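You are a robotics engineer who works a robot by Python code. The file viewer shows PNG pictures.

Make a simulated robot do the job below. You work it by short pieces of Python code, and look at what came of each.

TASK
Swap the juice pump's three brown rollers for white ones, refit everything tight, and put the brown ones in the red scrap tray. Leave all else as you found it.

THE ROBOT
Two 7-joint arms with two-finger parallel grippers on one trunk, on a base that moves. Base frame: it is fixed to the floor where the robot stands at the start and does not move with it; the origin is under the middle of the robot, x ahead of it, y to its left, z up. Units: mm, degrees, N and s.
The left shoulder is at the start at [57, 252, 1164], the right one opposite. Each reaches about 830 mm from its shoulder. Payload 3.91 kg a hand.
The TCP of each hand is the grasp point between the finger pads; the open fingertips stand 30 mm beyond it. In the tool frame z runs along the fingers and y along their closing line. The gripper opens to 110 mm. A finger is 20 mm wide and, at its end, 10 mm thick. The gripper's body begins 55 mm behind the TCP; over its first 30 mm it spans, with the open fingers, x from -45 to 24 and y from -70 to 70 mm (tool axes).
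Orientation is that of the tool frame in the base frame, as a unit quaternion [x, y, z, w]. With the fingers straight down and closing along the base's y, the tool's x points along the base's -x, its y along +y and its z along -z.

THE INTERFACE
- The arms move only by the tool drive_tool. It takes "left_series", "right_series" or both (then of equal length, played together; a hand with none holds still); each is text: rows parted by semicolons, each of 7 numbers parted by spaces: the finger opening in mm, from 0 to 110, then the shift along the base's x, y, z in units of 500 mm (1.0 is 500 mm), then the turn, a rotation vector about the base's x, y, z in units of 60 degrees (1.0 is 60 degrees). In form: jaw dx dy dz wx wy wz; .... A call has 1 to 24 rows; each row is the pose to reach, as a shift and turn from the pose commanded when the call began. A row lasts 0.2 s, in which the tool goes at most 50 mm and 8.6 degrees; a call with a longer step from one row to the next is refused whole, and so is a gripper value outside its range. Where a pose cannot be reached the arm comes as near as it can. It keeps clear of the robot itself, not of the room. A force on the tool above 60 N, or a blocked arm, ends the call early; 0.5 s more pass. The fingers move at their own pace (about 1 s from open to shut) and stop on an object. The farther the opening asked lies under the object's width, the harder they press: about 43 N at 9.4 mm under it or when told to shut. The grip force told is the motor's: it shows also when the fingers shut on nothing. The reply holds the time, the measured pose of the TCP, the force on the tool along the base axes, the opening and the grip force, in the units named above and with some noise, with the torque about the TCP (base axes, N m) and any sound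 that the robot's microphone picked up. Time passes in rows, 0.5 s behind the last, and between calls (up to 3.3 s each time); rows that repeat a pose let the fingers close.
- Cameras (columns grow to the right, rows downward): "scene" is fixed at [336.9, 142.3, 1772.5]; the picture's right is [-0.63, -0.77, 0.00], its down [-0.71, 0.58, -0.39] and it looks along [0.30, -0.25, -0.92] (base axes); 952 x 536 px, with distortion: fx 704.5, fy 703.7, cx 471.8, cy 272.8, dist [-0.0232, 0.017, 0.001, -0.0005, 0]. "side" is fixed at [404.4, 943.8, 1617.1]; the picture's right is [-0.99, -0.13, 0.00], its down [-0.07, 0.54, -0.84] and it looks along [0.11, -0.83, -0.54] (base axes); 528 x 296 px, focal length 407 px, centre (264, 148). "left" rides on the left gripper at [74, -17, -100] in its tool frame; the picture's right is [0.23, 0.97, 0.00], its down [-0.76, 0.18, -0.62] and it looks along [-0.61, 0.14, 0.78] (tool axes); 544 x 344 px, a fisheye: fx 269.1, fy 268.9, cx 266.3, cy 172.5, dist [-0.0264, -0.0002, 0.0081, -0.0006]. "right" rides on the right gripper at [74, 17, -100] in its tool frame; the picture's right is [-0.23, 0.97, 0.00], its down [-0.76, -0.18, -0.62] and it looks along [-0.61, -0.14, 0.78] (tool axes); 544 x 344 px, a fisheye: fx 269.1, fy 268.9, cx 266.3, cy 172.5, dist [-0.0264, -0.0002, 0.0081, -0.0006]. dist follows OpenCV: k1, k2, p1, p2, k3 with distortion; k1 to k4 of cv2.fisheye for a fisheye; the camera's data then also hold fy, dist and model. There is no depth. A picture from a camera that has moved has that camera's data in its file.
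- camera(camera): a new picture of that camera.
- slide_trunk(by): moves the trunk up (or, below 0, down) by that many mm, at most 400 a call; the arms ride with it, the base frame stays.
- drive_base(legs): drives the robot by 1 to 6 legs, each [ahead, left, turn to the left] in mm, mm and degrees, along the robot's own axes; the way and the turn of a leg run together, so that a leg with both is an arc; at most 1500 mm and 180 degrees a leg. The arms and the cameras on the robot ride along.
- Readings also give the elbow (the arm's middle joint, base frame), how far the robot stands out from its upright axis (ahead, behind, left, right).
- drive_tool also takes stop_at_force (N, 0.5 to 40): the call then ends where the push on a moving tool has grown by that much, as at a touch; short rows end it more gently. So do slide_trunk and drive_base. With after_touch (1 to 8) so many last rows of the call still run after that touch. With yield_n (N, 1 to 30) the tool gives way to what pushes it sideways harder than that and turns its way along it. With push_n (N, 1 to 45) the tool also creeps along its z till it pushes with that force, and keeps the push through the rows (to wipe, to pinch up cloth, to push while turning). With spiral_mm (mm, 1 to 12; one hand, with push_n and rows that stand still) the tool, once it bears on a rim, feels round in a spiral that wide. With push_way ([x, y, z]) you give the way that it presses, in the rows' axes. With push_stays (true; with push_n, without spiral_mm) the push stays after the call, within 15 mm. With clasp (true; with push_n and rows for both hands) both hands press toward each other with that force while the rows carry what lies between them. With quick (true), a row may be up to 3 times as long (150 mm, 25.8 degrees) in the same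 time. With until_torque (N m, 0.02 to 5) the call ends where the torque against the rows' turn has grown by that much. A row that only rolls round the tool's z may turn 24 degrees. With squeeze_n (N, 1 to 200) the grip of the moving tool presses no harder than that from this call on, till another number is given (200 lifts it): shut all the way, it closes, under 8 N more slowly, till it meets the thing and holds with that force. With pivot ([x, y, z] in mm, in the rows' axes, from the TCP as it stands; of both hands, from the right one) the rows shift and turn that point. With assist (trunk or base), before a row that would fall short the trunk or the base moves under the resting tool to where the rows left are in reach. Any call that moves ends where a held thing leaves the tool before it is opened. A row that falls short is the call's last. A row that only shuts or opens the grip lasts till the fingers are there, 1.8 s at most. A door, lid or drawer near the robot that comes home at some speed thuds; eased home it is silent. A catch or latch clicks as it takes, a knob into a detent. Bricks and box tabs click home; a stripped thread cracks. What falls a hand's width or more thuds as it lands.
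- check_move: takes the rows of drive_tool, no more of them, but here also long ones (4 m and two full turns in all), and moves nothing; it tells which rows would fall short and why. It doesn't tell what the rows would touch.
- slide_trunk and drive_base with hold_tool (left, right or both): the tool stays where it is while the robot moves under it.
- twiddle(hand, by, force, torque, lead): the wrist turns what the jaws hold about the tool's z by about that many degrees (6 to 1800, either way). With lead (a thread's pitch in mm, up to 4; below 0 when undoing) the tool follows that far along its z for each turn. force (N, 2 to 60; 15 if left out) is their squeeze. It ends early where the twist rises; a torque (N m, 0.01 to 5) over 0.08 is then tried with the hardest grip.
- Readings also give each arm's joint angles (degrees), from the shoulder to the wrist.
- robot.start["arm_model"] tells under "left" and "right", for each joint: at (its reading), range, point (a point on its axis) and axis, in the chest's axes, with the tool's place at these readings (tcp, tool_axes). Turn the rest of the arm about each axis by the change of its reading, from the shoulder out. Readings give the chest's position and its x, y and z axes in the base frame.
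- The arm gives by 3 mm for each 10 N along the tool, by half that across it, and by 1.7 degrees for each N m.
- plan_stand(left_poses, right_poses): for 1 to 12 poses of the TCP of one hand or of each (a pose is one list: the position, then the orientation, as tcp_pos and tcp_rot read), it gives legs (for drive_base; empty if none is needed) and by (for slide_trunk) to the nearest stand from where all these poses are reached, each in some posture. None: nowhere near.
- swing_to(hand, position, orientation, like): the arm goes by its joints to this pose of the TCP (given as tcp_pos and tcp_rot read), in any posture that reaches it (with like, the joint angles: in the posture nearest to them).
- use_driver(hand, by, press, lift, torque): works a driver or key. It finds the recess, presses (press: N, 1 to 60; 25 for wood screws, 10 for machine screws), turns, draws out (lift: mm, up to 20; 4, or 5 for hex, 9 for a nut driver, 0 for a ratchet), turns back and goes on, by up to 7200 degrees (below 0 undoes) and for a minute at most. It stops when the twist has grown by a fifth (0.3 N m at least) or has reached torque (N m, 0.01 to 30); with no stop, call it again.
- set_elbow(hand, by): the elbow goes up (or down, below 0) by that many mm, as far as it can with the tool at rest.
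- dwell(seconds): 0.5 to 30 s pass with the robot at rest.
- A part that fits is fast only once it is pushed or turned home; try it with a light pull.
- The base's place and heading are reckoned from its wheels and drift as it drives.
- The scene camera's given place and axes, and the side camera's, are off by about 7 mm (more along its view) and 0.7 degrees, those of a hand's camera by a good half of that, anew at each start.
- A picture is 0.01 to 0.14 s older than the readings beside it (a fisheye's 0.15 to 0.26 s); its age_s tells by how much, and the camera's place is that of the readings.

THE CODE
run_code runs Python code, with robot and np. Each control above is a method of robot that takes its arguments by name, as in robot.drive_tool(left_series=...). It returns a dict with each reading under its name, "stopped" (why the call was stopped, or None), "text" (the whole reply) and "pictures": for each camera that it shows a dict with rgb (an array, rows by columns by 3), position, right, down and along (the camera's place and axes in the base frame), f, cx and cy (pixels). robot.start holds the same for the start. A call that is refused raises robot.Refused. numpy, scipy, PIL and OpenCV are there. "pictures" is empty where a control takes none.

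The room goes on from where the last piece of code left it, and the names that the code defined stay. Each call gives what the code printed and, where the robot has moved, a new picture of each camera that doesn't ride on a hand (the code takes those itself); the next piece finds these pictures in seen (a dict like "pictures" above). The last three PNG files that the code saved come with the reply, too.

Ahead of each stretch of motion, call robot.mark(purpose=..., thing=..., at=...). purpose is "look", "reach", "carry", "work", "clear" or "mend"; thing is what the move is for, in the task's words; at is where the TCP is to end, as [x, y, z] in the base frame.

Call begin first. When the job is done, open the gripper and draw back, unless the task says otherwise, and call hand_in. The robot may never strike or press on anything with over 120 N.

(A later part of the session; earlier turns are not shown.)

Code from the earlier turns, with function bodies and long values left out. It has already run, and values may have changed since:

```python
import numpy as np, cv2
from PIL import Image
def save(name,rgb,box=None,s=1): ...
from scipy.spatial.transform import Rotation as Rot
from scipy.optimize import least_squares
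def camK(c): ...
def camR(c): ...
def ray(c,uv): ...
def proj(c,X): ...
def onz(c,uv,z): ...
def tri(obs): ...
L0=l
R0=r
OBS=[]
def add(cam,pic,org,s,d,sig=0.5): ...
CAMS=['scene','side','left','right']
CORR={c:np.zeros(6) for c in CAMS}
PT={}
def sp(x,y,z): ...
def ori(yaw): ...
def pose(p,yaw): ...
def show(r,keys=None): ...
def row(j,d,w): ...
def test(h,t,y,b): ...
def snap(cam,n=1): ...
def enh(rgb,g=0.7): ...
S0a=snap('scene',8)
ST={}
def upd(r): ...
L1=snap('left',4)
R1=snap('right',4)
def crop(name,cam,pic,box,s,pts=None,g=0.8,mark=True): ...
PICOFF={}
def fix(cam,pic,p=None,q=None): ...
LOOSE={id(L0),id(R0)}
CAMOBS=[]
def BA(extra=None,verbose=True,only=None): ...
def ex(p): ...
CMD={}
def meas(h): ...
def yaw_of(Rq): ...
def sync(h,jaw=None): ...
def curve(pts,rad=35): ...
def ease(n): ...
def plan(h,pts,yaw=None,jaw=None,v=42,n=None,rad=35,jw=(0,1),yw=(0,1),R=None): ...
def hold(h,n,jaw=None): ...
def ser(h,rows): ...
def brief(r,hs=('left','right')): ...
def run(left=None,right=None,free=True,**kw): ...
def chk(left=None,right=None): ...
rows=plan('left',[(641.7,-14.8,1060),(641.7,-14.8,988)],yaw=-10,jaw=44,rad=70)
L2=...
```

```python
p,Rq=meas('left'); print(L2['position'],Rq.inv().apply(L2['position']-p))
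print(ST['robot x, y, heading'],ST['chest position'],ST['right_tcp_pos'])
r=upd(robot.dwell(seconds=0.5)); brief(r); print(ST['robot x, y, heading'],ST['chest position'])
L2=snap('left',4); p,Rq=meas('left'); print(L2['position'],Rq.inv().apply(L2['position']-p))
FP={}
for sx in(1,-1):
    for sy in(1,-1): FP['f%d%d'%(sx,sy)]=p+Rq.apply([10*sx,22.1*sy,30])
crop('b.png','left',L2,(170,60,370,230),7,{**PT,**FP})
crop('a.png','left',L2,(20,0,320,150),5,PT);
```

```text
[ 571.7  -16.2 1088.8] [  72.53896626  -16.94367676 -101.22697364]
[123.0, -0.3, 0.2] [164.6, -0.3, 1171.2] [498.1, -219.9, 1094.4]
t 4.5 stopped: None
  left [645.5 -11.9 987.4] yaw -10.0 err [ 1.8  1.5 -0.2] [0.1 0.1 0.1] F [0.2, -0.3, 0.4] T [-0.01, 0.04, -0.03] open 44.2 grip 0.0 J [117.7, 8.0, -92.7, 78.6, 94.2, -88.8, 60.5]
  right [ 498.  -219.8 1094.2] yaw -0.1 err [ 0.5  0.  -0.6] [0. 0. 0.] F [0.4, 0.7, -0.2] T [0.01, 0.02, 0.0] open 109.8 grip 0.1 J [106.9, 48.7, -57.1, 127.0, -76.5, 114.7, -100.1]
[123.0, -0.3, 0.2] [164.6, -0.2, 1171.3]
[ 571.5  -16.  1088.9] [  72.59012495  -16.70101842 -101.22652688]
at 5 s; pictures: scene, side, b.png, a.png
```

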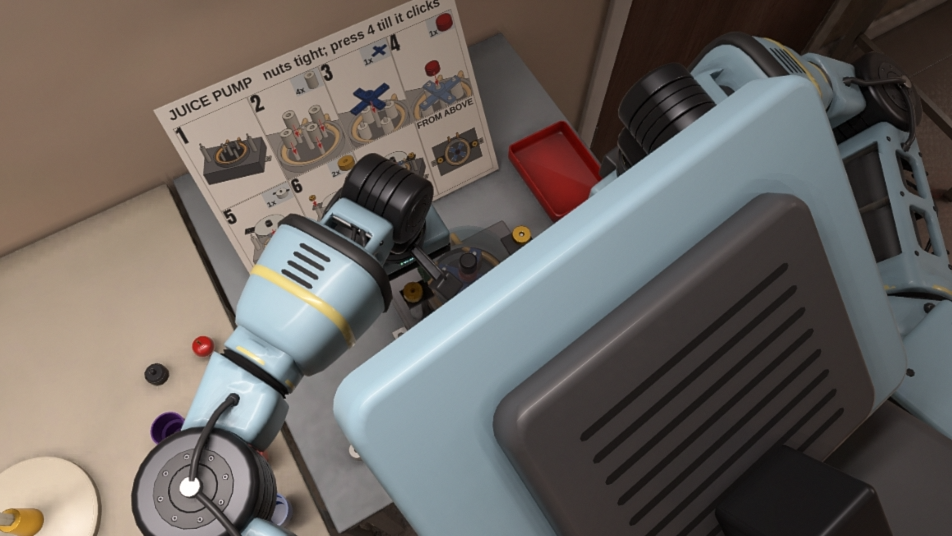

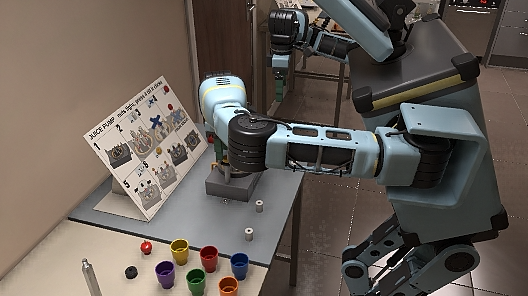

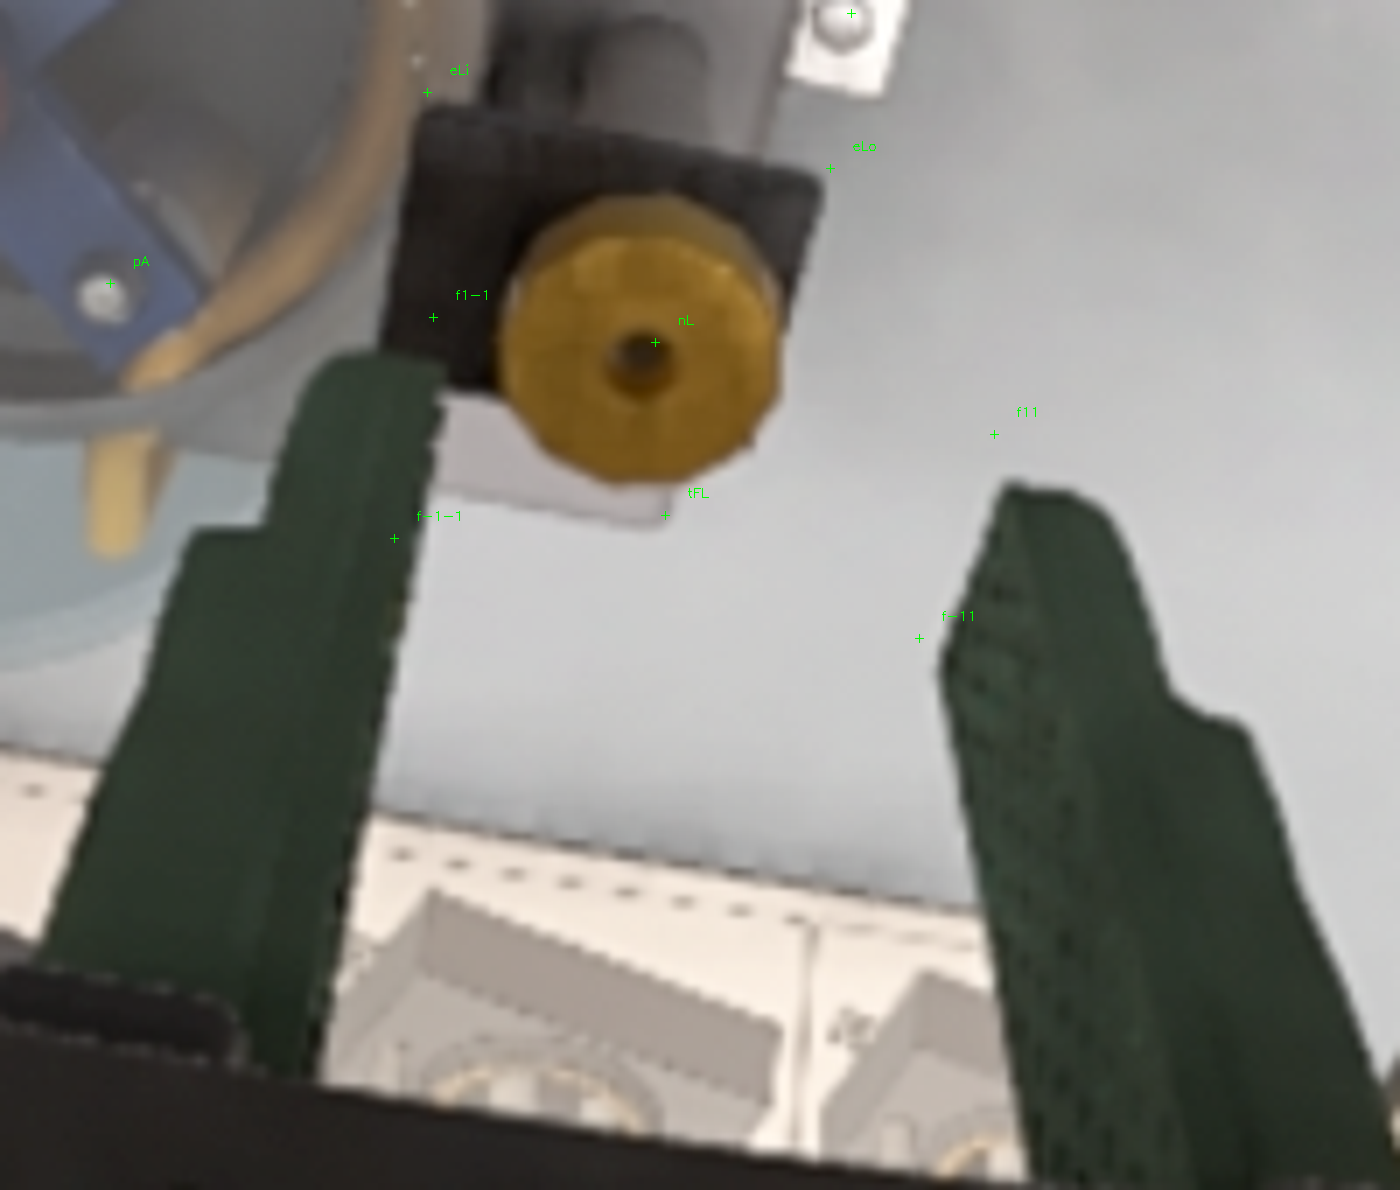

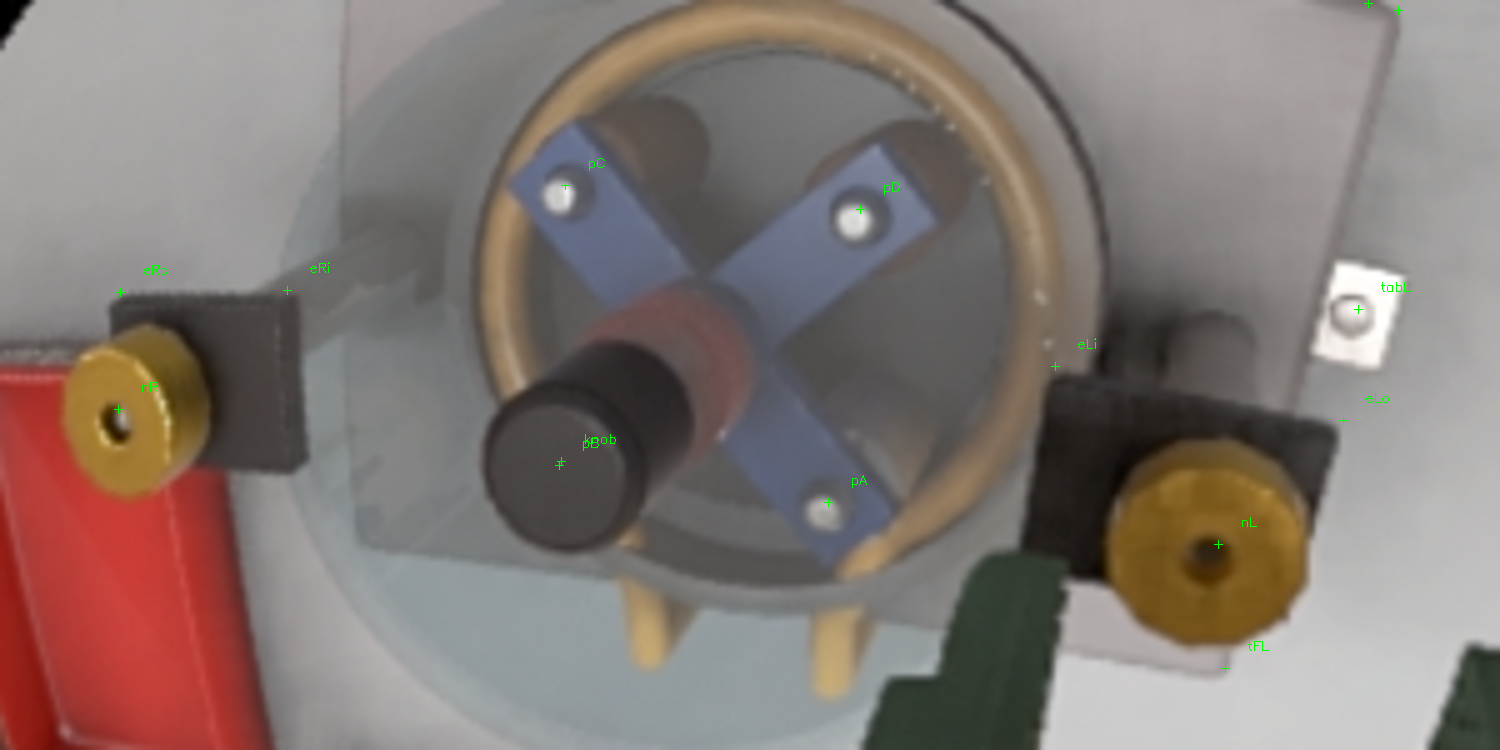

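```python
def rel(pic,p,q):
    Rq=Rot.from_quat(q); Rm=camR(pic)
    return Rq.inv().apply(np.array(pic['position'])-np.array(p)).round(1), np.array([Rq.inv().apply(v) for v in Rm]).round(4).tolist()
print(rel(L0,[400.7,160.2,1121.4],[-0.001,1,-0.001,0]))
print(rel(L1,[525.8,159.4,1120.3],[-0.001,1,-0.001,0.001]))
print(rel(L2,ST['left_tcp_pos'],ST['left_tcp_rot']))
print(rel(R0,[371.8,-218.9,1094.6],[0.001,1,0,0]))
print(rel(R1,[497.5,-219.8,1094.8],[0.001,1,0,0]))
R2=snap('right'); print(rel(R2,ST['right_tcp_pos'],ST['right_tcp_rot']))
for c in(L0,L1,L2,R0,R1,R2): print(c['position'])
AM=robot.start['arm_model']
def FK(h,q,cp,cax):
    m=AM[h]; T=np.eye(4)
    for i in range(7):
        a=np.array(m['axis'][i]);a/=np.linalg.norm(a); Rm=Rot.from_rotvec(a*np.radians(q[i]-m['at'][i])).as_matrix(); pt=np.array(m['point'][i])
        Ti=np.eye(4);Ti[:3,:3]=Rm;Ti[:3,3]=pt-Rm@pt; T=T@Ti
    p=T[:3,:3]@np.array(m['tcp'])+T[:3,3]; ax=T[:3,:3]@np.array(m['tool_axes']).T
    C=np.array(cax).T; return np.array(cp)+C@p, C@ax
for h in('left','right'):
    print(h,FK(h,robot.start[h+'_joint angles'],robot.start['chest position'],robot.start['chest axes'])[0].round(1),robot.start[h+'_tcp_pos'])
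    print(h,FK(h,ST[h+'_joint angles'],ST['chest position'],ST['chest axes'])[0].round(1),ST[h+'_tcp_pos'])
```

```text
(array([ 73.9, -17. , -98.3]), [[0.2273, 0.9738, 0.0], [-0.7609, 0.1777, -0.624], [-0.6077, 0.1418, 0.7814]])
(array([  71.5,  -16.7, -101.2]), [[0.2267, 0.974, -0.0017], [-0.7628, 0.1764, -0.6221], [-0.6057, 0.1423, 0.7829]])
(array([  72.6,  -16.7, -101.2]), [[0.2267, 0.974, -0.001], [-0.7624, 0.1768, -0.6225], [-0.6061, 0.1419, 0.7826]])
(array([ 72.5,  17.3, -99.7]), [[-0.2272, 0.9738, 0.0013], [-0.7622, -0.177, -0.6227], [-0.6062, -0.1425, 0.7824]])
(array([ 72.5,  17.8, -99.5]), [[-0.2257, 0.9742, 0.0004], [-0.762, -0.1763, -0.6231], [-0.607, -0.1409, 0.7821]])
(array([  72.9,   17.3, -100.6]), [[-0.226, 0.9741, -0.0002], [-0.7618, -0.1769, -0.6232], [-0.6071, -0.1407, 0.7821]])
[ 326.8  143.2 1219.7]
[ 454.1  142.8 1221.4]
[ 571.5  -16.  1088.9]
[ 299.3 -201.5 1194.3]
[ 425.  -201.9 1194.3]
[ 425.1 -202.4 1194.8]
left [ 401.4  161.5 1122.3] [400.7, 160.2, 1121.4]
left [645.8 -11.  987. ] [645.5, -11.9, 987.4]
right [ 373.  -218.1 1096.3] [371.8, -218.9, 1094.6]
right [ 498.6 -219.1 1093.9] [498.0, -219.8, 1094.2]
at 5 s; pictures: none, as the robot has not moved
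```

```python
def multi(name,items,s=12,g=0.55):
    ims=[]
    for pic,box in items:
        im=Image.fromarray(enh(pic['rgb'],g)).crop(box); im=np.array(im.resize((im.width*s,im.height*s),Image.BICUBIC)); ims.append(im)
    Image.fromarray(np.hstack(ims)).save(name)
multi('a.png',[(L1,(145,95,195,155)),(L1,(340,130,390,190))],14)
multi('b.png',[(L2,(200,100,250,160)),(L2,(290,115,340,175))],14)
multi('c.png',[(R1,(150,130,200,190)),(R1,(350,95,400,155))],14)
```

```text
at 5 s; pictures: a.png, b.png, c.png
```

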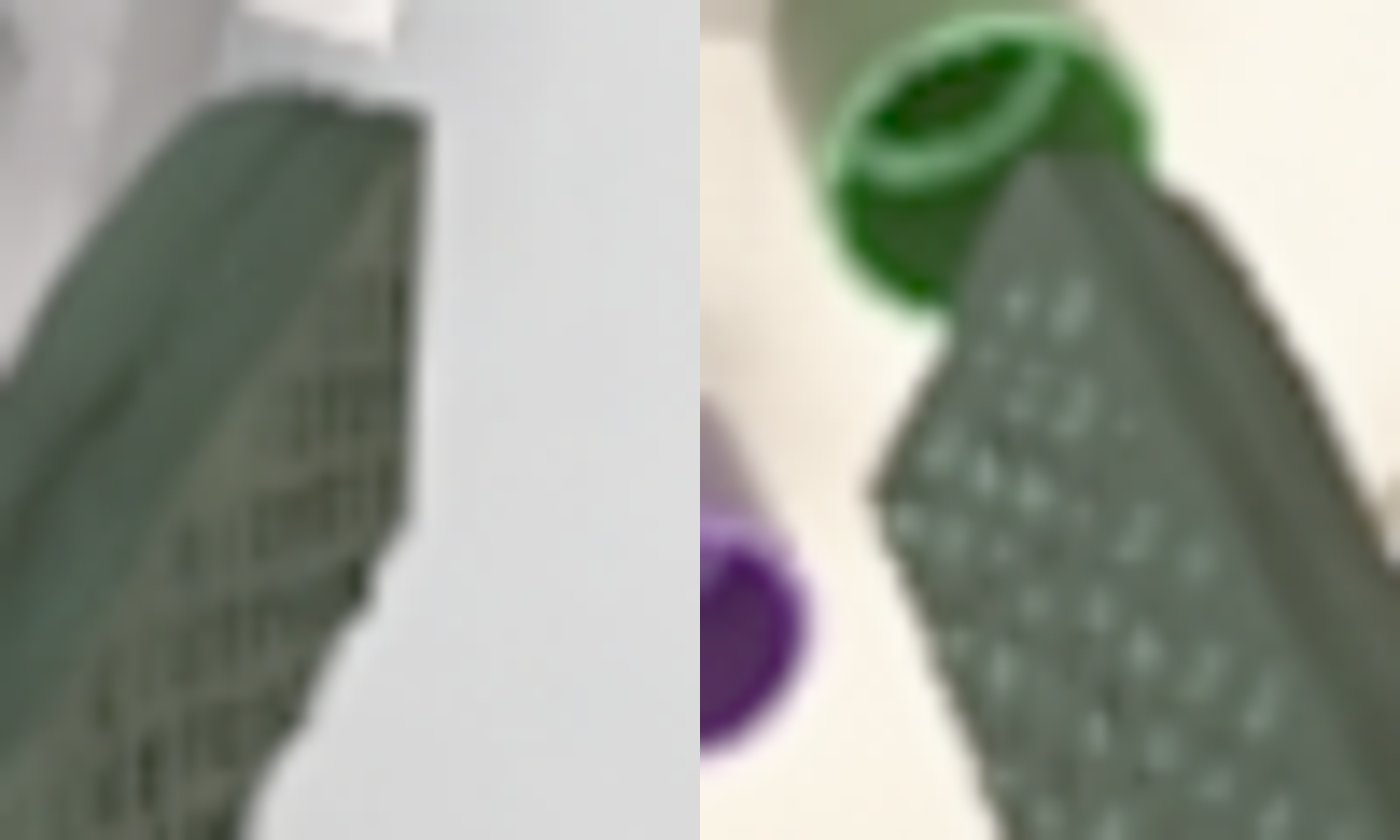

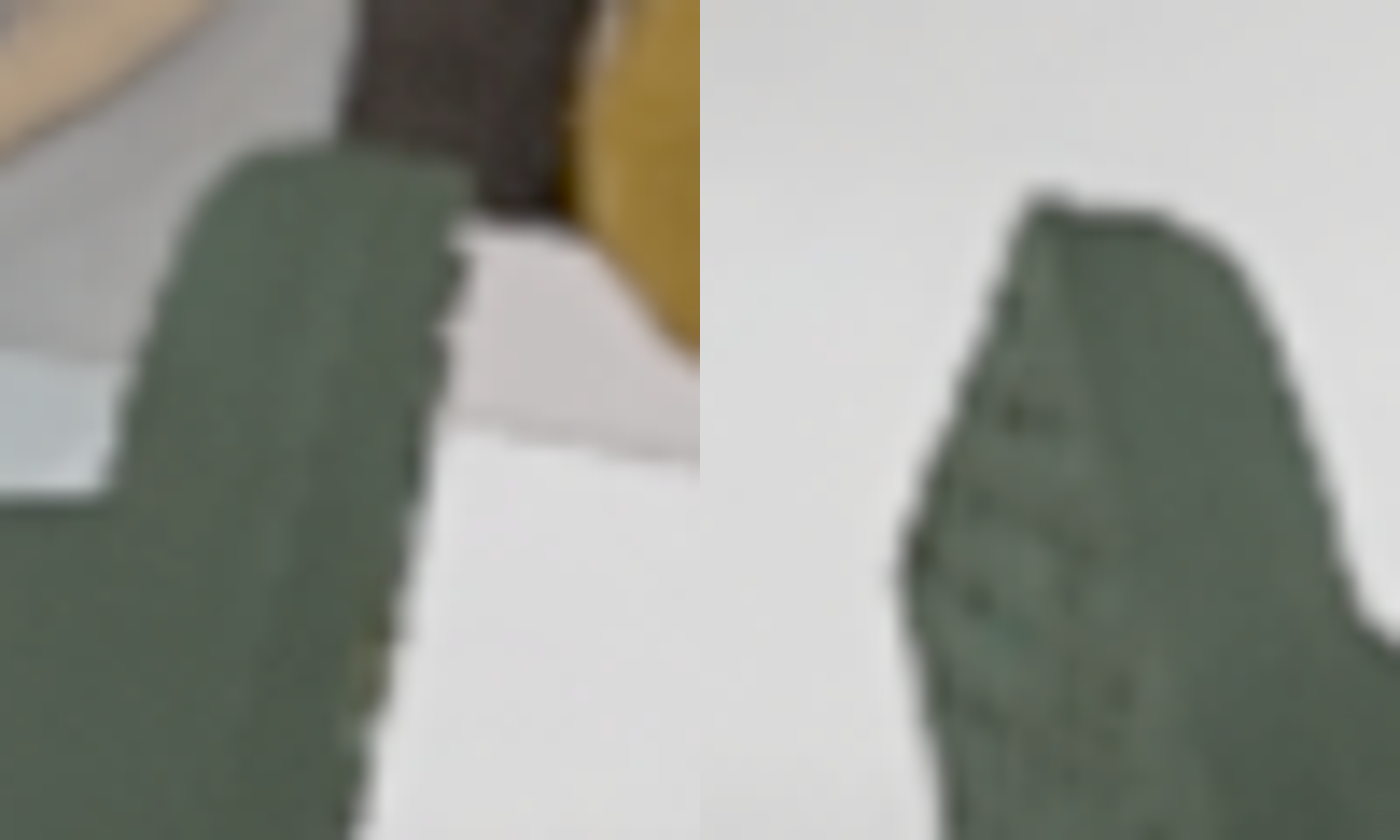

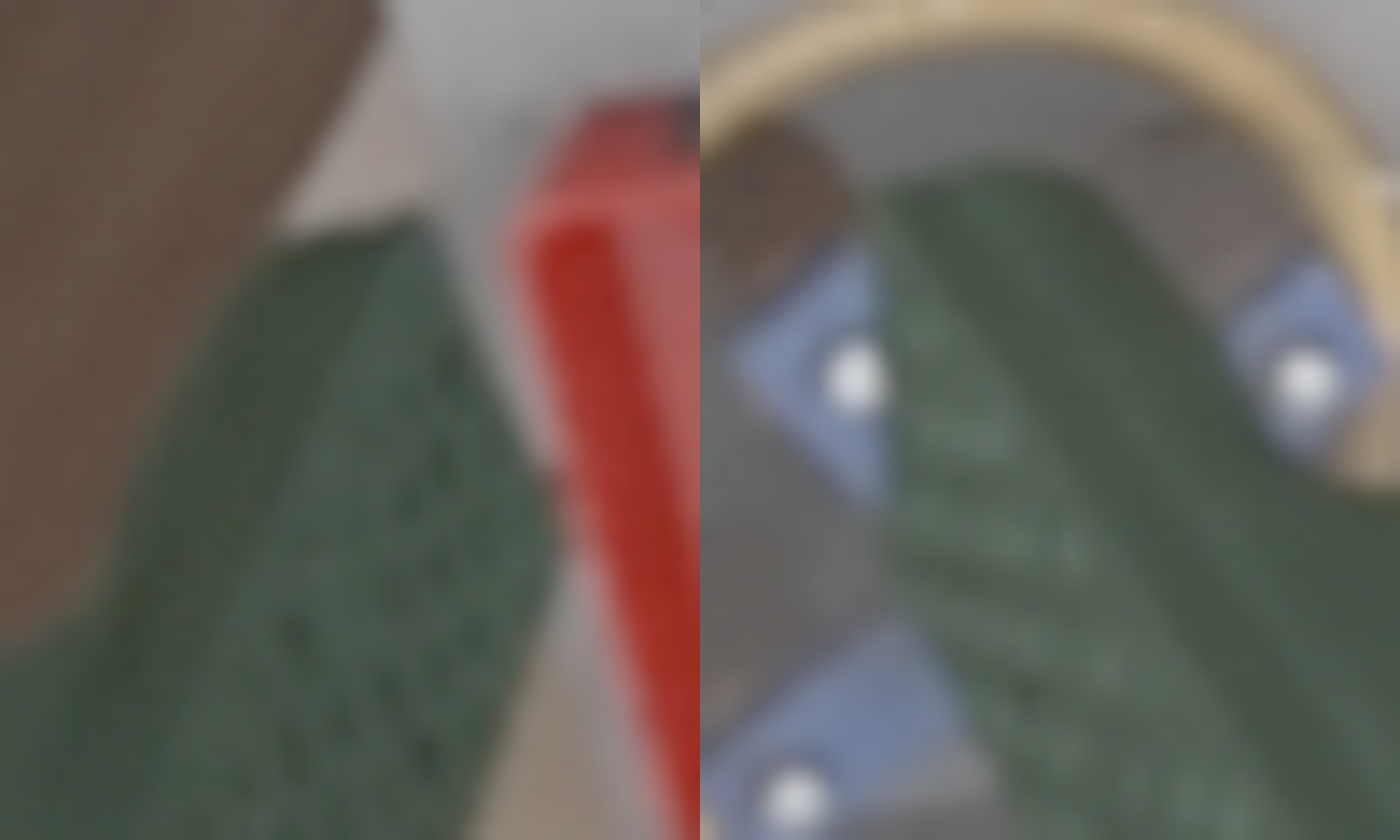

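```python
FO={'left':[],'right':[]}
def fadd(h,org,s,uv,sx,y): FO[h].append((np.array([org[0]+uv[0]/s-.5,org[1]+uv[1]/s-.5]),sx,y))
fadd('left',(145,95),14,(432,108),1,-55);fadd('left',(145,95),14,(410,520),-1,-55)
fadd('left',(340,130),14,(335,150),1,55);fadd('left',(340,130),14,(168,493),-1,55)
fadd('left',(200,100),14,(478,168),1,-22.1);fadd('left',(290,115),14,(330,188),1,22.1);fadd('left',(290,115),14,(197,570),-1,22.1)
fadd('right',(150,130),14,(425,208),1,-54.9);fadd('right',(150,130),14,(565,530),-1,-54.9)
fadd('right',(350,95),14,(175,188),1,54.9);fadd('right',(350,95),14,(190,575),-1,54.9)
NOM={'left':dict(L2,position=np.array([73.,-16.9,-100.2]),right=[0.2269,0.9739,0],down=[-0.762,0.177,-0.6229],along=[-0.6065,0.142,0.7823]),
     'right':dict(R1,position=np.array([73.,17.3,-100.]),right=[-0.2265,0.974,0],down=[-0.762,-0.177,-0.6229],along=[-0.6067,-0.1415,0.7823])}
def fres(h,p,w,dy=0):
    c=fix(h,NOM[h],p,np.zeros(6))
    return (proj(c,[[sx*w,y+np.sign(y)*dy,30] for _,sx,y in FO[h]])-np.array([o[0] for o in FO[h]]))
for h in FO:
  for free in(0,1):
    s=least_squares(lambda x:np.r_[fres(h,x[:6],x[6],x[7]).ravel()/.4,x[3:6]/.3,x[7]/(2 if free else .01)],np.r_[np.zeros(6),9,0])
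    print(h,s.x.round(2),fix(h,NOM[h],s.x[:6],np.zeros(6))['position'].round(1),np.sqrt(np.diag(np.linalg.inv(s.jac.T@s.jac))).round(2)); print(fres(h,s.x[:6],s.x[6],s.x[7]).round(1).tolist())
```

```text
left [-2.5  -1.09 -0.97 -0.02 -0.01  0.3   9.48  0.  ] [  73.8  -19.7 -100.3] [0.74 0.77 0.35 0.29 0.26 0.12 0.11 0.01]
[[-0.0, -0.1], [-0.1, -0.1], [0.4, -0.0], [0.2, 0.2], [0.5, 0.3], [-0.3, -0.0], [-0.7, -0.3]]
left [-2.5  -0.77 -3.02 -0.01  0.    0.29  9.61  0.63] [  74.9  -19.9 -102.1] [0.75 0.79 0.88 0.29 0.26 0.12 0.12 0.25]
[[0.1, -0.1], [0.1, -0.1], [0.1, -0.1], [0.0, 0.2], [-0.1, 0.2], [0.2, 0.1], [-0.3, -0.2]]
right [-2.87 -2.38 -6.56  0.04  0.03 -0.18  9.15  0.  ] [  79.4   15.9 -103.6] [0.91 0.82 0.39 0.29 0.29 0.13 0.14 0.01]
[[-0.5, -0.1], [0.5, 0.1], [-0.0, 0.3], [0.0, -0.3]]
right [-2.87 -2.38 -6.56  0.04  0.03 -0.18  9.15  0.  ] [  79.4   15.9 -103.6] [0.91 1.09 5.66 0.29 0.29 0.13 0.36 2.  ]
[[-0.5, -0.1], [0.5, 0.1], [-0.0, 0.3], [0.0, -0.3]]
at 5 s; pictures: none, as the robot has not moved
```

```python
add('left',L2,(20,0),5,dict(pC=(561,196),pD=(853,220),pA=(824,513),knob=(557,475),nR=(116,424),nL=(1208,559),tabL=(1351,316)),.4)
add('left',L2,(20,0),5,dict(eRi=(277,306),eRo=(112,308),eLi=(1045,388),eLo=(1337,435)),.8)
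add('left',L2,(0,0),3,dict(W3=(1302,21)))
CAMOBS[:]=[lambda c:fres('left',c['left'],9.5,.4)/.5, lambda c:fres('right',c['right'],9.5,.4)/.8]
PSIG=[1.1]*3+[.08]*3
def BA(extra=None,verbose=True,only=None):
    from collections import Counter
    cnt=Counter(o[2] for o in OBS); names=[n for n in cnt if cnt[n]>=2]
    ob=[o for o in OBS if o[2] in names]
    X0=[PT[n] if n in PT else tri([(fix(o[0],o[1]),o[3]) for o in ob if o[2]==n])[0] for n in names]
    groups={}
    for o in ob: groups.setdefault((o[0],id(o[1])),[]).append(o)
    hp=[k[1] for k in groups if k[0] in('left','right')]
    n0=24+3*len(names)
    x0=np.concatenate([CORR[c] for c in CAMS]+X0+[PICOFF.get(i,np.zeros(6)) for i in hp])
    sg={'scene':[4,4,7,.45,.45,.45],'side':[4,4,7,.45,.45,.45],'left':[2.5,2.5,4,.27,.27,.27],'right':[2.5,2.5,4,.27,.27,.27]}
    G=[(cam,pid,g,np.array([names.index(o[2]) for o in g]),np.array([o[3] for o in g]),np.array([o[4] for o in g])[:,None]) for (cam,pid),g in groups.items()]
    def res(x,det=False):
        XX=x[24:n0].reshape(-1,3); pts=dict(zip(names,XX)); out=[];dd=[]
        for cam,pid,g,ix,uv,sig in G:
            i=CAMS.index(cam); q=np.zeros(6)
            if pid in hp:
                j=hp.index(pid); q=x[n0+6*j:n0+6*j+6]; out.append(q/np.array([1.8]*3+[.15]*3 if pid in LOOSE else PSIG))
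            c=fix(cam,g[0][1],x[6*i:6*i+6],q)
            e=proj(c,XX[ix])-uv
            out.append((e/sig).ravel())
            if det: dd+= [(cam,o[2],e_.round(1).tolist()) for o,e_ in zip(g,e)]
        if det: return dd
        for i,c in enumerate(CAMS): out.append(x[6*i:6*i+6]/np.array(sg[c]))
        for f in CAMOBS: out.append(np.ravel(f({c:x[6*i:6*i+6] for i,c in enumerate(CAMS)})))
        if extra: out.append(np.array(extra(pts),float).ravel())
        return np.concatenate(out)
    s=least_squares(res,x0,loss='soft_l1',f_scale=2.0,max_nfev=15)
    cov=np.linalg.pinv(s.jac.T@s.jac); sd=np.sqrt(np.diag(cov))
    for i,c in enumerate(CAMS): CORR[c]=s.x[6*i:6*i+6]
    for i,n in enumerate(names): PT[n]=s.x[24+3*i:27+3*i]
    for j,pid in enumerate(hp): PICOFF[pid]=s.x[n0+6*j:n0+6*j+6]
    if verbose:
        for i,c in enumerate(CAMS): print(c,CORR[c].round(2),sd[6*i:6*i+6].round(2))
        for i,n in enumerate(names):
            if only is None or n in only: print(n,PT[n].round(1),sd[24+3*i:27+3*i].round(1))
        print('big',[d for d in res(s.x,True) if np.abs(d[2]).max()>1.0])
np.set_printoptions(suppress=True,linewidth=160)
BA(ex)
def toolcam(h): return fix(h,NOM[h],None,np.zeros(6))
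def locate(h,pic):
    c=fix(h,pic); m=toolcam(h); Rt=camR(c).T@camR(m)
    return c['position']-Rt@m['position'],Rot.from_matrix(Rt)
p,Rq=locate('left',L2); print('tool',p.round(1),yaw_of(Rq),Rq.apply([0,0,1]).round(4)); print('nut-tool',(PT['nL']-p).round(1))
def circ(C,r,n=60): t=np.linspace(0,2*np.pi,n); return np.array(C)+np.c_[r*np.cos(t),r*np.sin(t),0*t]
def over(name,cam,pic,box,s,curves,g=.7,c=None):
    im=Image.fromarray(enh(pic['rgb'],g)).crop(box); im=np.array(im.resize((im.width*s,im.height*s),Image.BICUBIC)); c=c or fix(cam,pic)
    for cv_ in curves:
        for u in (proj(c,cv_)+.5-np.array(box[:2]))*s: cv2.circle(im,(int(round(u[0])),int(round(u[1]))),1,(0,255,0),-1)
    if name: Image.fromarray(im).save(name)
    return im
cs=[circ(PT[n]-[0,0,d],12.3) for n in('nL','nR') for d in(0,11)]+[circ(PT['knob']-[0,0,d],11) for d in(0,18)]
over('a.png','left',L2,(20,50,300,140),6,cs);
```

```text
scene [-0.01 -1.53 -9.74  0.09  0.56  0.21] [3.16 3.14 2.99 0.19 0.19 0.16]
side [ 0.28  1.13 -2.41 -0.22 -0.06  0.06] [3.49 3.59 5.   0.16 0.16 0.25]
left [-2.73 -1.64 -2.19 -0.3   0.08  0.27] [0.43 0.54 0.4  0.2  0.15 0.1 ]
right [-2.73 -2.51 -7.58 -0.06  0.01 -0.2 ] [0.59 0.63 0.73 0.21 0.17 0.13]
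W1 [ 446.3 -179.   826.4] [1.  1.  1.6]
W2 [535.1  39.7 826.4] [1.1 0.9 1.6]
nR [ 611.5 -179.5  940.1] [1.1 1.  1.3]
nL [639.3 -17.2 940.1] [1.1 0.7 1.3]
knob [625.6 -98.7 944.2] [1.2 1.2 2. ]
pA [653.4 -78.4 895.7] [1.2 0.8 1.4]
pB [ 645.1 -126.   895.7] [1.3 1.  1.4]
pC [ 597.6 -117.8  895.7] [1.1 0.8 1.4]
pD [605.6 -70.6 895.7] [1.1 0.8 1.4]
tNL [575.4   9.8 848.8] [1.2 0.9 1.6]
tNR [ 541.7 -183.8  848.8] [1.1 1.  1.7]
tFL [709.5 -13.1 848.8] [1.6 1.1 1.7]
bNL [575.6   9.7 796.9] [1.4 1.1 2.4]
tabL [644.   12.7 801.6] [1.4 0.9 2.2]
W3 [547.4 157.3 826.4] [1.1 1.1 1.6]
bNR [ 544.  -183.7  796.8] [1.7 1.3 2.4]
eRi [ 602.2 -154.3  923.6] [1.1 0.9 1.3]
eLi [622.6 -38.8 923.6] [1.1 0.8 1.4]
eLo [628.1  -1.4 923.6] [1.1 0.8 1.3]
eRo [ 596.5 -190.7  923.7] [1.1 1.  1.3]
big []
tool [645.2 -11.8 987.6] -10.000242854575632 [-0.0044  0.0034 -1.    ]
nut-tool [ -5.9  -5.5 -47.6]
at 5 s; pictures: a.png
```

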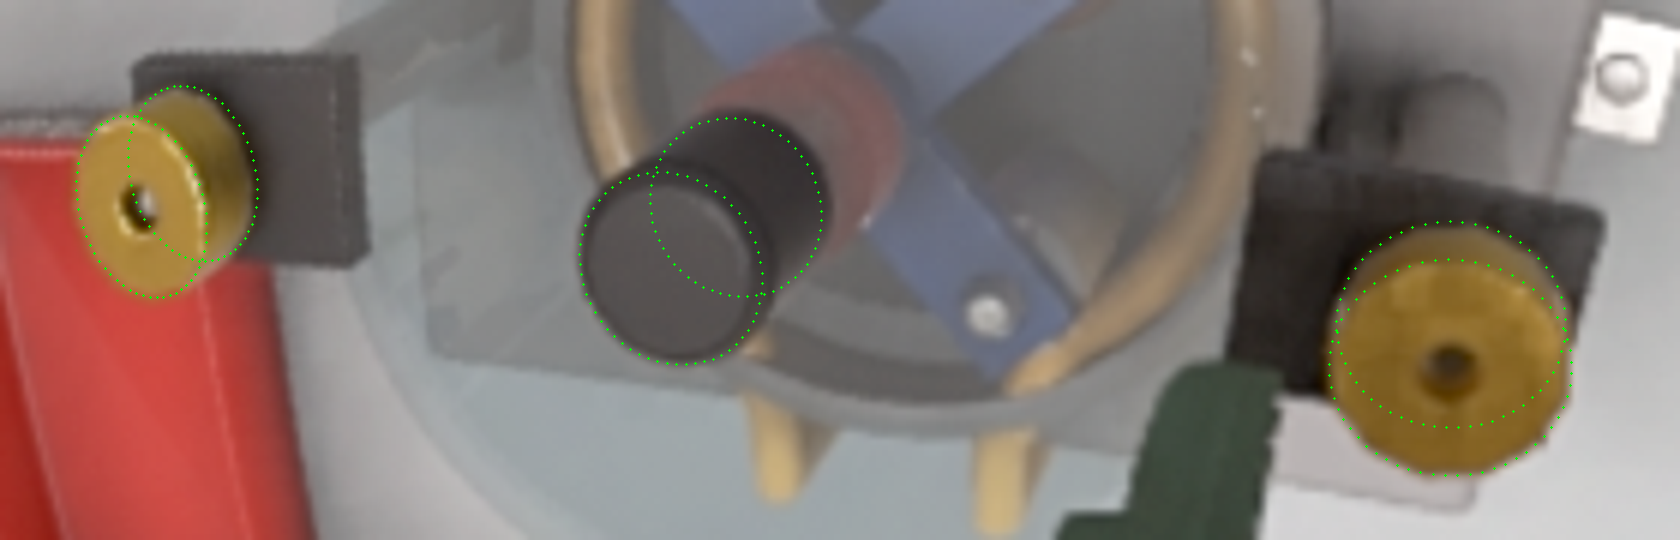

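```python
def snap(cam,n=1):
    ps=[robot.camera(camera=cam)['pictures'][cam] for _ in range(n)]
    c=dict(ps[-1]); c['rgb']=np.mean([p['rgb'] for p in ps[1:] or ps],0).round().astype(np.uint8)
    if cam in('left','right'):
        p,Rq=meas(cam); c['position']=.5*(np.array(c['position'])+p+Rq.apply(NOM[cam]['position'])); c['tcp']=(p,Rq); c['open']=ST[cam+'_opening']
    KEEP.append(c); return c
KEEP=[]
CMD['left']['p']=p.copy(); CMD['left']['R']=ori(-10); CMD['left']['n']=4
tgt=np.r_[PT['nL'][:2],957]
robot.mark(purpose='reach',thing='left nut of the pump cover',at=tgt.round().tolist())
run(left=plan('left',[np.r_[tgt[:2],975],tgt],jaw=34,v=14,rad=10),free=False)
L3=snap('left',4)
crop('a.png','left',L3,(0,0,544,344),3,PT)
crop('b.png','left',L3,(190,80,350,210),8,PT);
```

```text
t 5.6 stopped: None
  left [636.9 -20.  958.3] yaw -10.0 err [-2.4 -2.8  1.3] [0.  0.1 0. ] F [0.6, 0.0, 4.7] T [-0.08, -0.07, 0.01] open 33.9 grip 0.2 J [114.9, 7.3, -93.8, 79.9, 91.7, -86.5, 62.5]
  >> ["left joints allow a turn about the tool's z of: [230.0, -110.0]"]
at 6 s; pictures: scene, side, a.png, b.png
```

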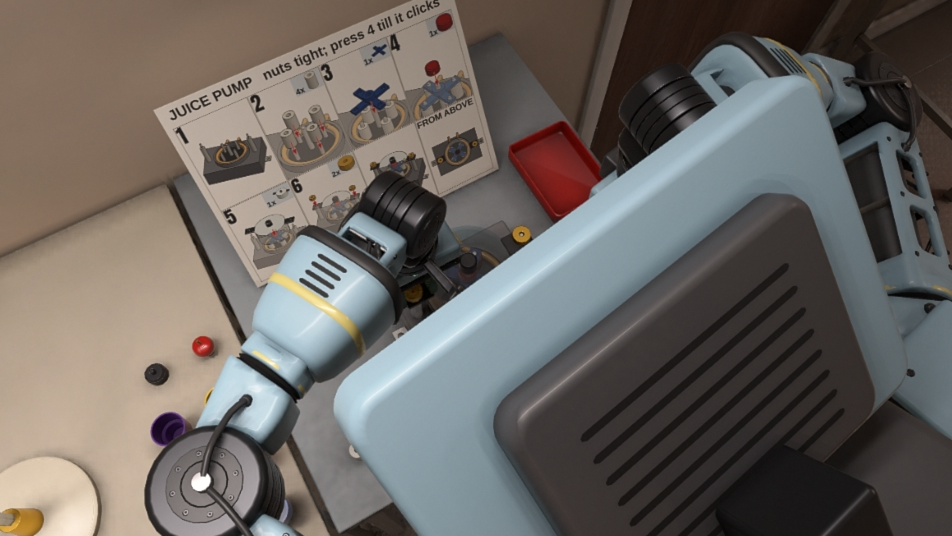

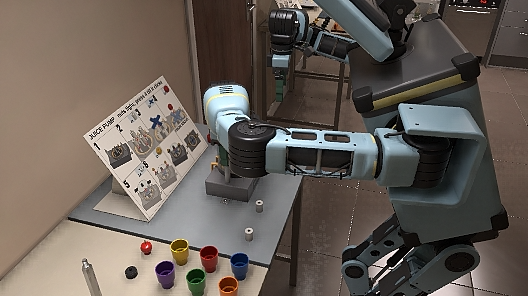

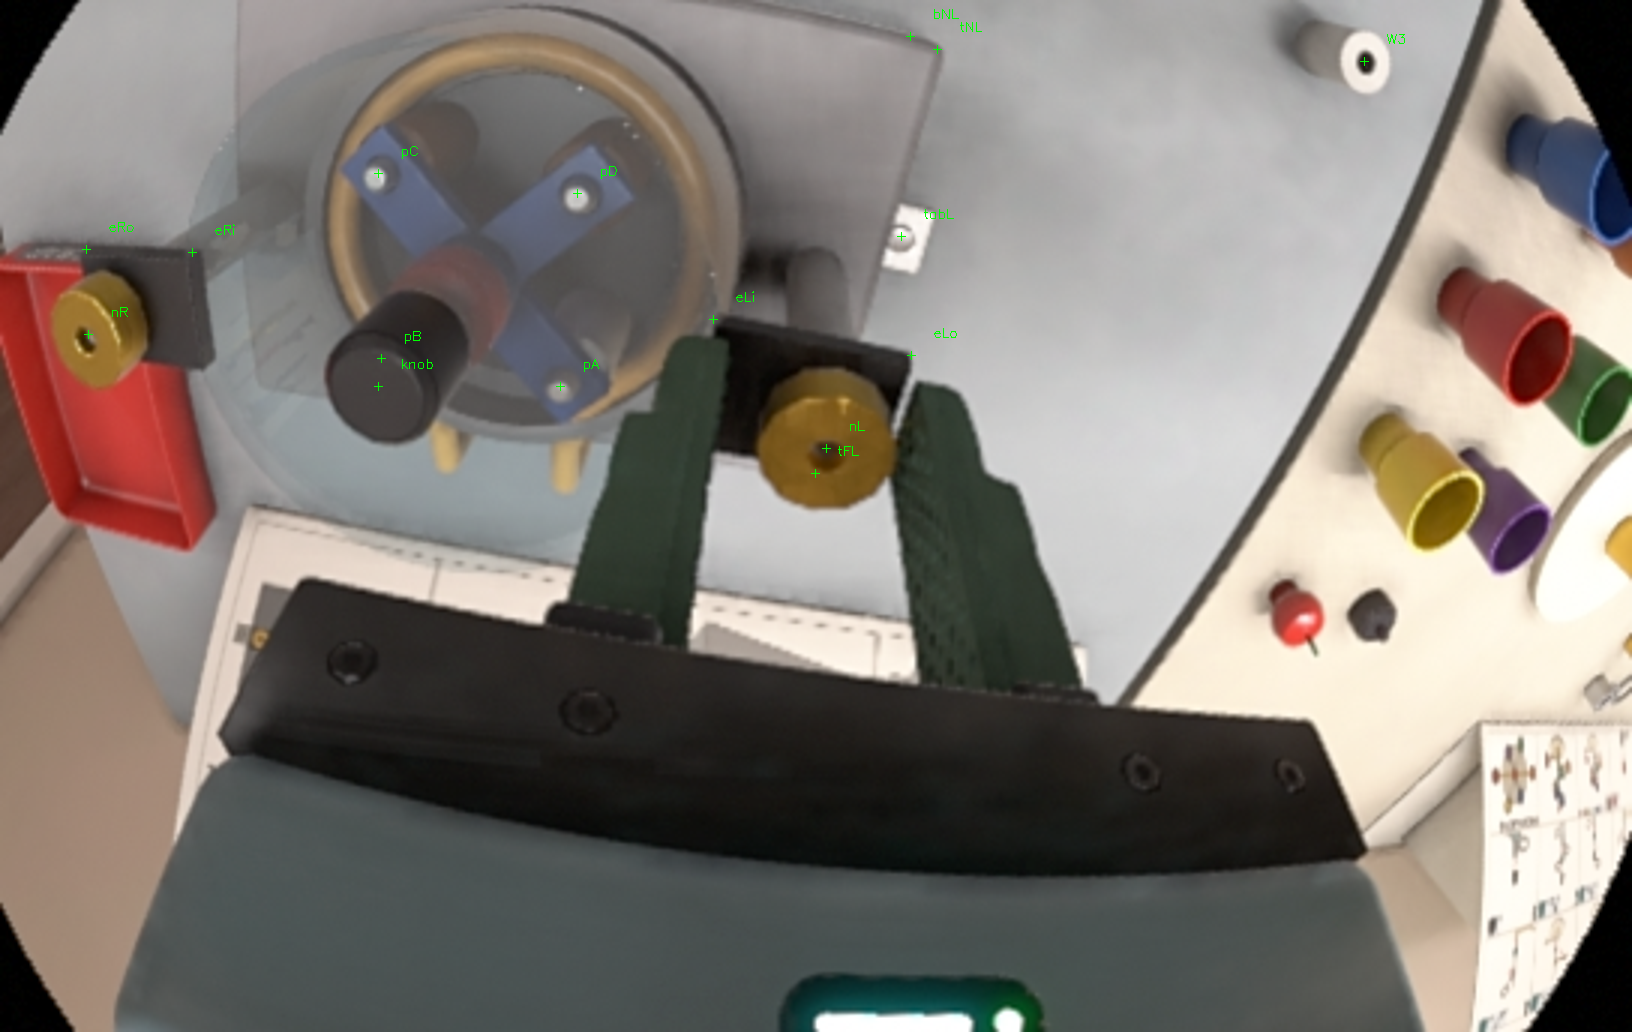

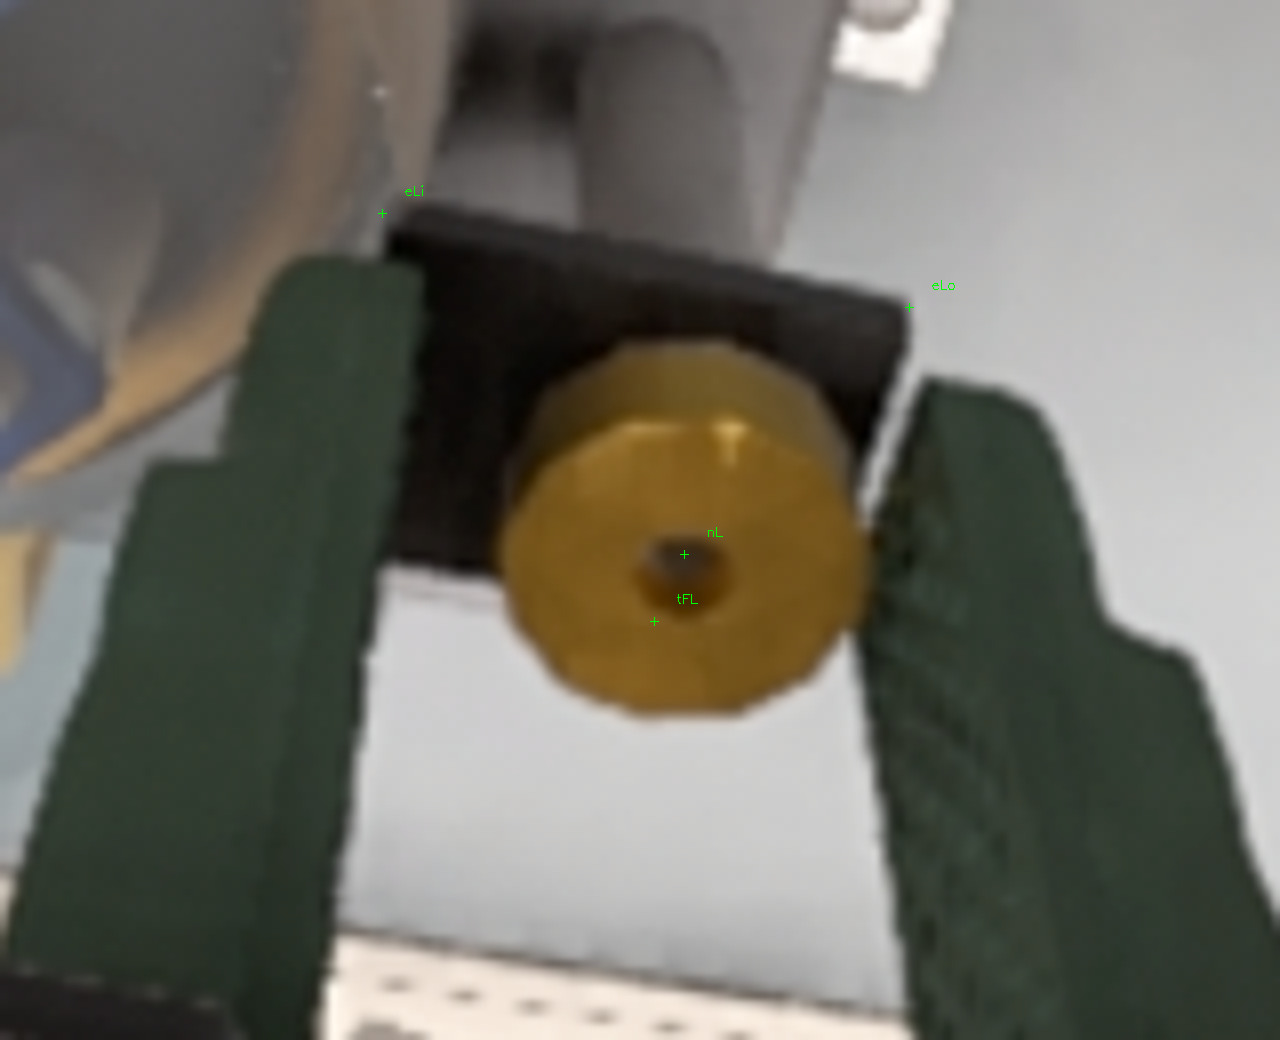

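```python
OBS[:]=[o for o in OBS if not o[2].startswith('e')]
add('left',L3,(0,0),3,dict(pC=(375,178),pD=(577,198),pA=(560,390),knob=(377,389),nR=(86,340),tabL=(900,238),W3=(1365,62),tNL=(942,50)),.5)
add('left',L3,(190,80),8,dict(nL=(686,573)),.3)
fadd('left',(190,80),8,(427,268),1,-16.95);fadd('left',(190,80),8,(925,376),1,16.95)
BA(ex,only=['nL','nR','knob','pA','pB','pC','pD'])
p,Rq=locate('left',L3); print('tool',p.round(1),yaw_of(Rq),Rq.apply([0,0,1]).round(4)); print('nut-tool',(PT['nL']-p).round(1))
print(FK('left',ST['left_joint angles'],ST['chest position'],ST['chest axes'])[0].round(1),ST['chest position'],ST['chest axes'])
cs=[circ(PT['nL']-[0,0,d],12) for d in(0,11)]
over('a.png','left',L3,(230,90,330,180),12,cs,g=.5);
```

```text
scene [ 1.12 -1.63 -9.88  0.09  0.51  0.18] [3.24 3.23 3.11 0.2  0.2  0.17]
side [ 0.37  0.82 -1.88 -0.21 -0.07  0.02] [3.48 3.56 4.9  0.16 0.16 0.25]
left [-2.63 -1.65 -2.1  -0.3   0.04  0.26] [0.41 0.52 0.4  0.19 0.14 0.1 ]
right [-2.74 -2.49 -7.69 -0.07  0.01 -0.21] [0.59 0.63 0.73 0.2  0.17 0.13]
nR [ 611.4 -179.3  940.9] [0.9 0.9 1.1]
nL [639.2 -17.2 940.9] [0.9 0.6 1.1]
knob [626.  -99.5 943.2] [1.1 1.1 1.7]
pA [653.2 -78.4 896.5] [1.  0.7 1.2]
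pB [ 644.9 -125.8  896.5] [1.1 0.9 1.2]
pC [ 597.5 -117.9  896.4] [0.9 0.7 1.2]
pD [605.5 -70.5 896.5] [0.9 0.7 1.2]
big []
tool [636.3 -19.8 958.5] -10.036455906728452 [-0.0032 -0.0004 -1.    ]
nut-tool [  2.9   2.6 -17.6]
[636.9 -20.7 958.9] [164.8, -1.1, 1172.1] [[0.9132, -0.0007, -0.4076], [0.0008, 1.0, 0.0], [0.4076, -0.0004, 0.9132]]
at 6 s; pictures: a.png
```

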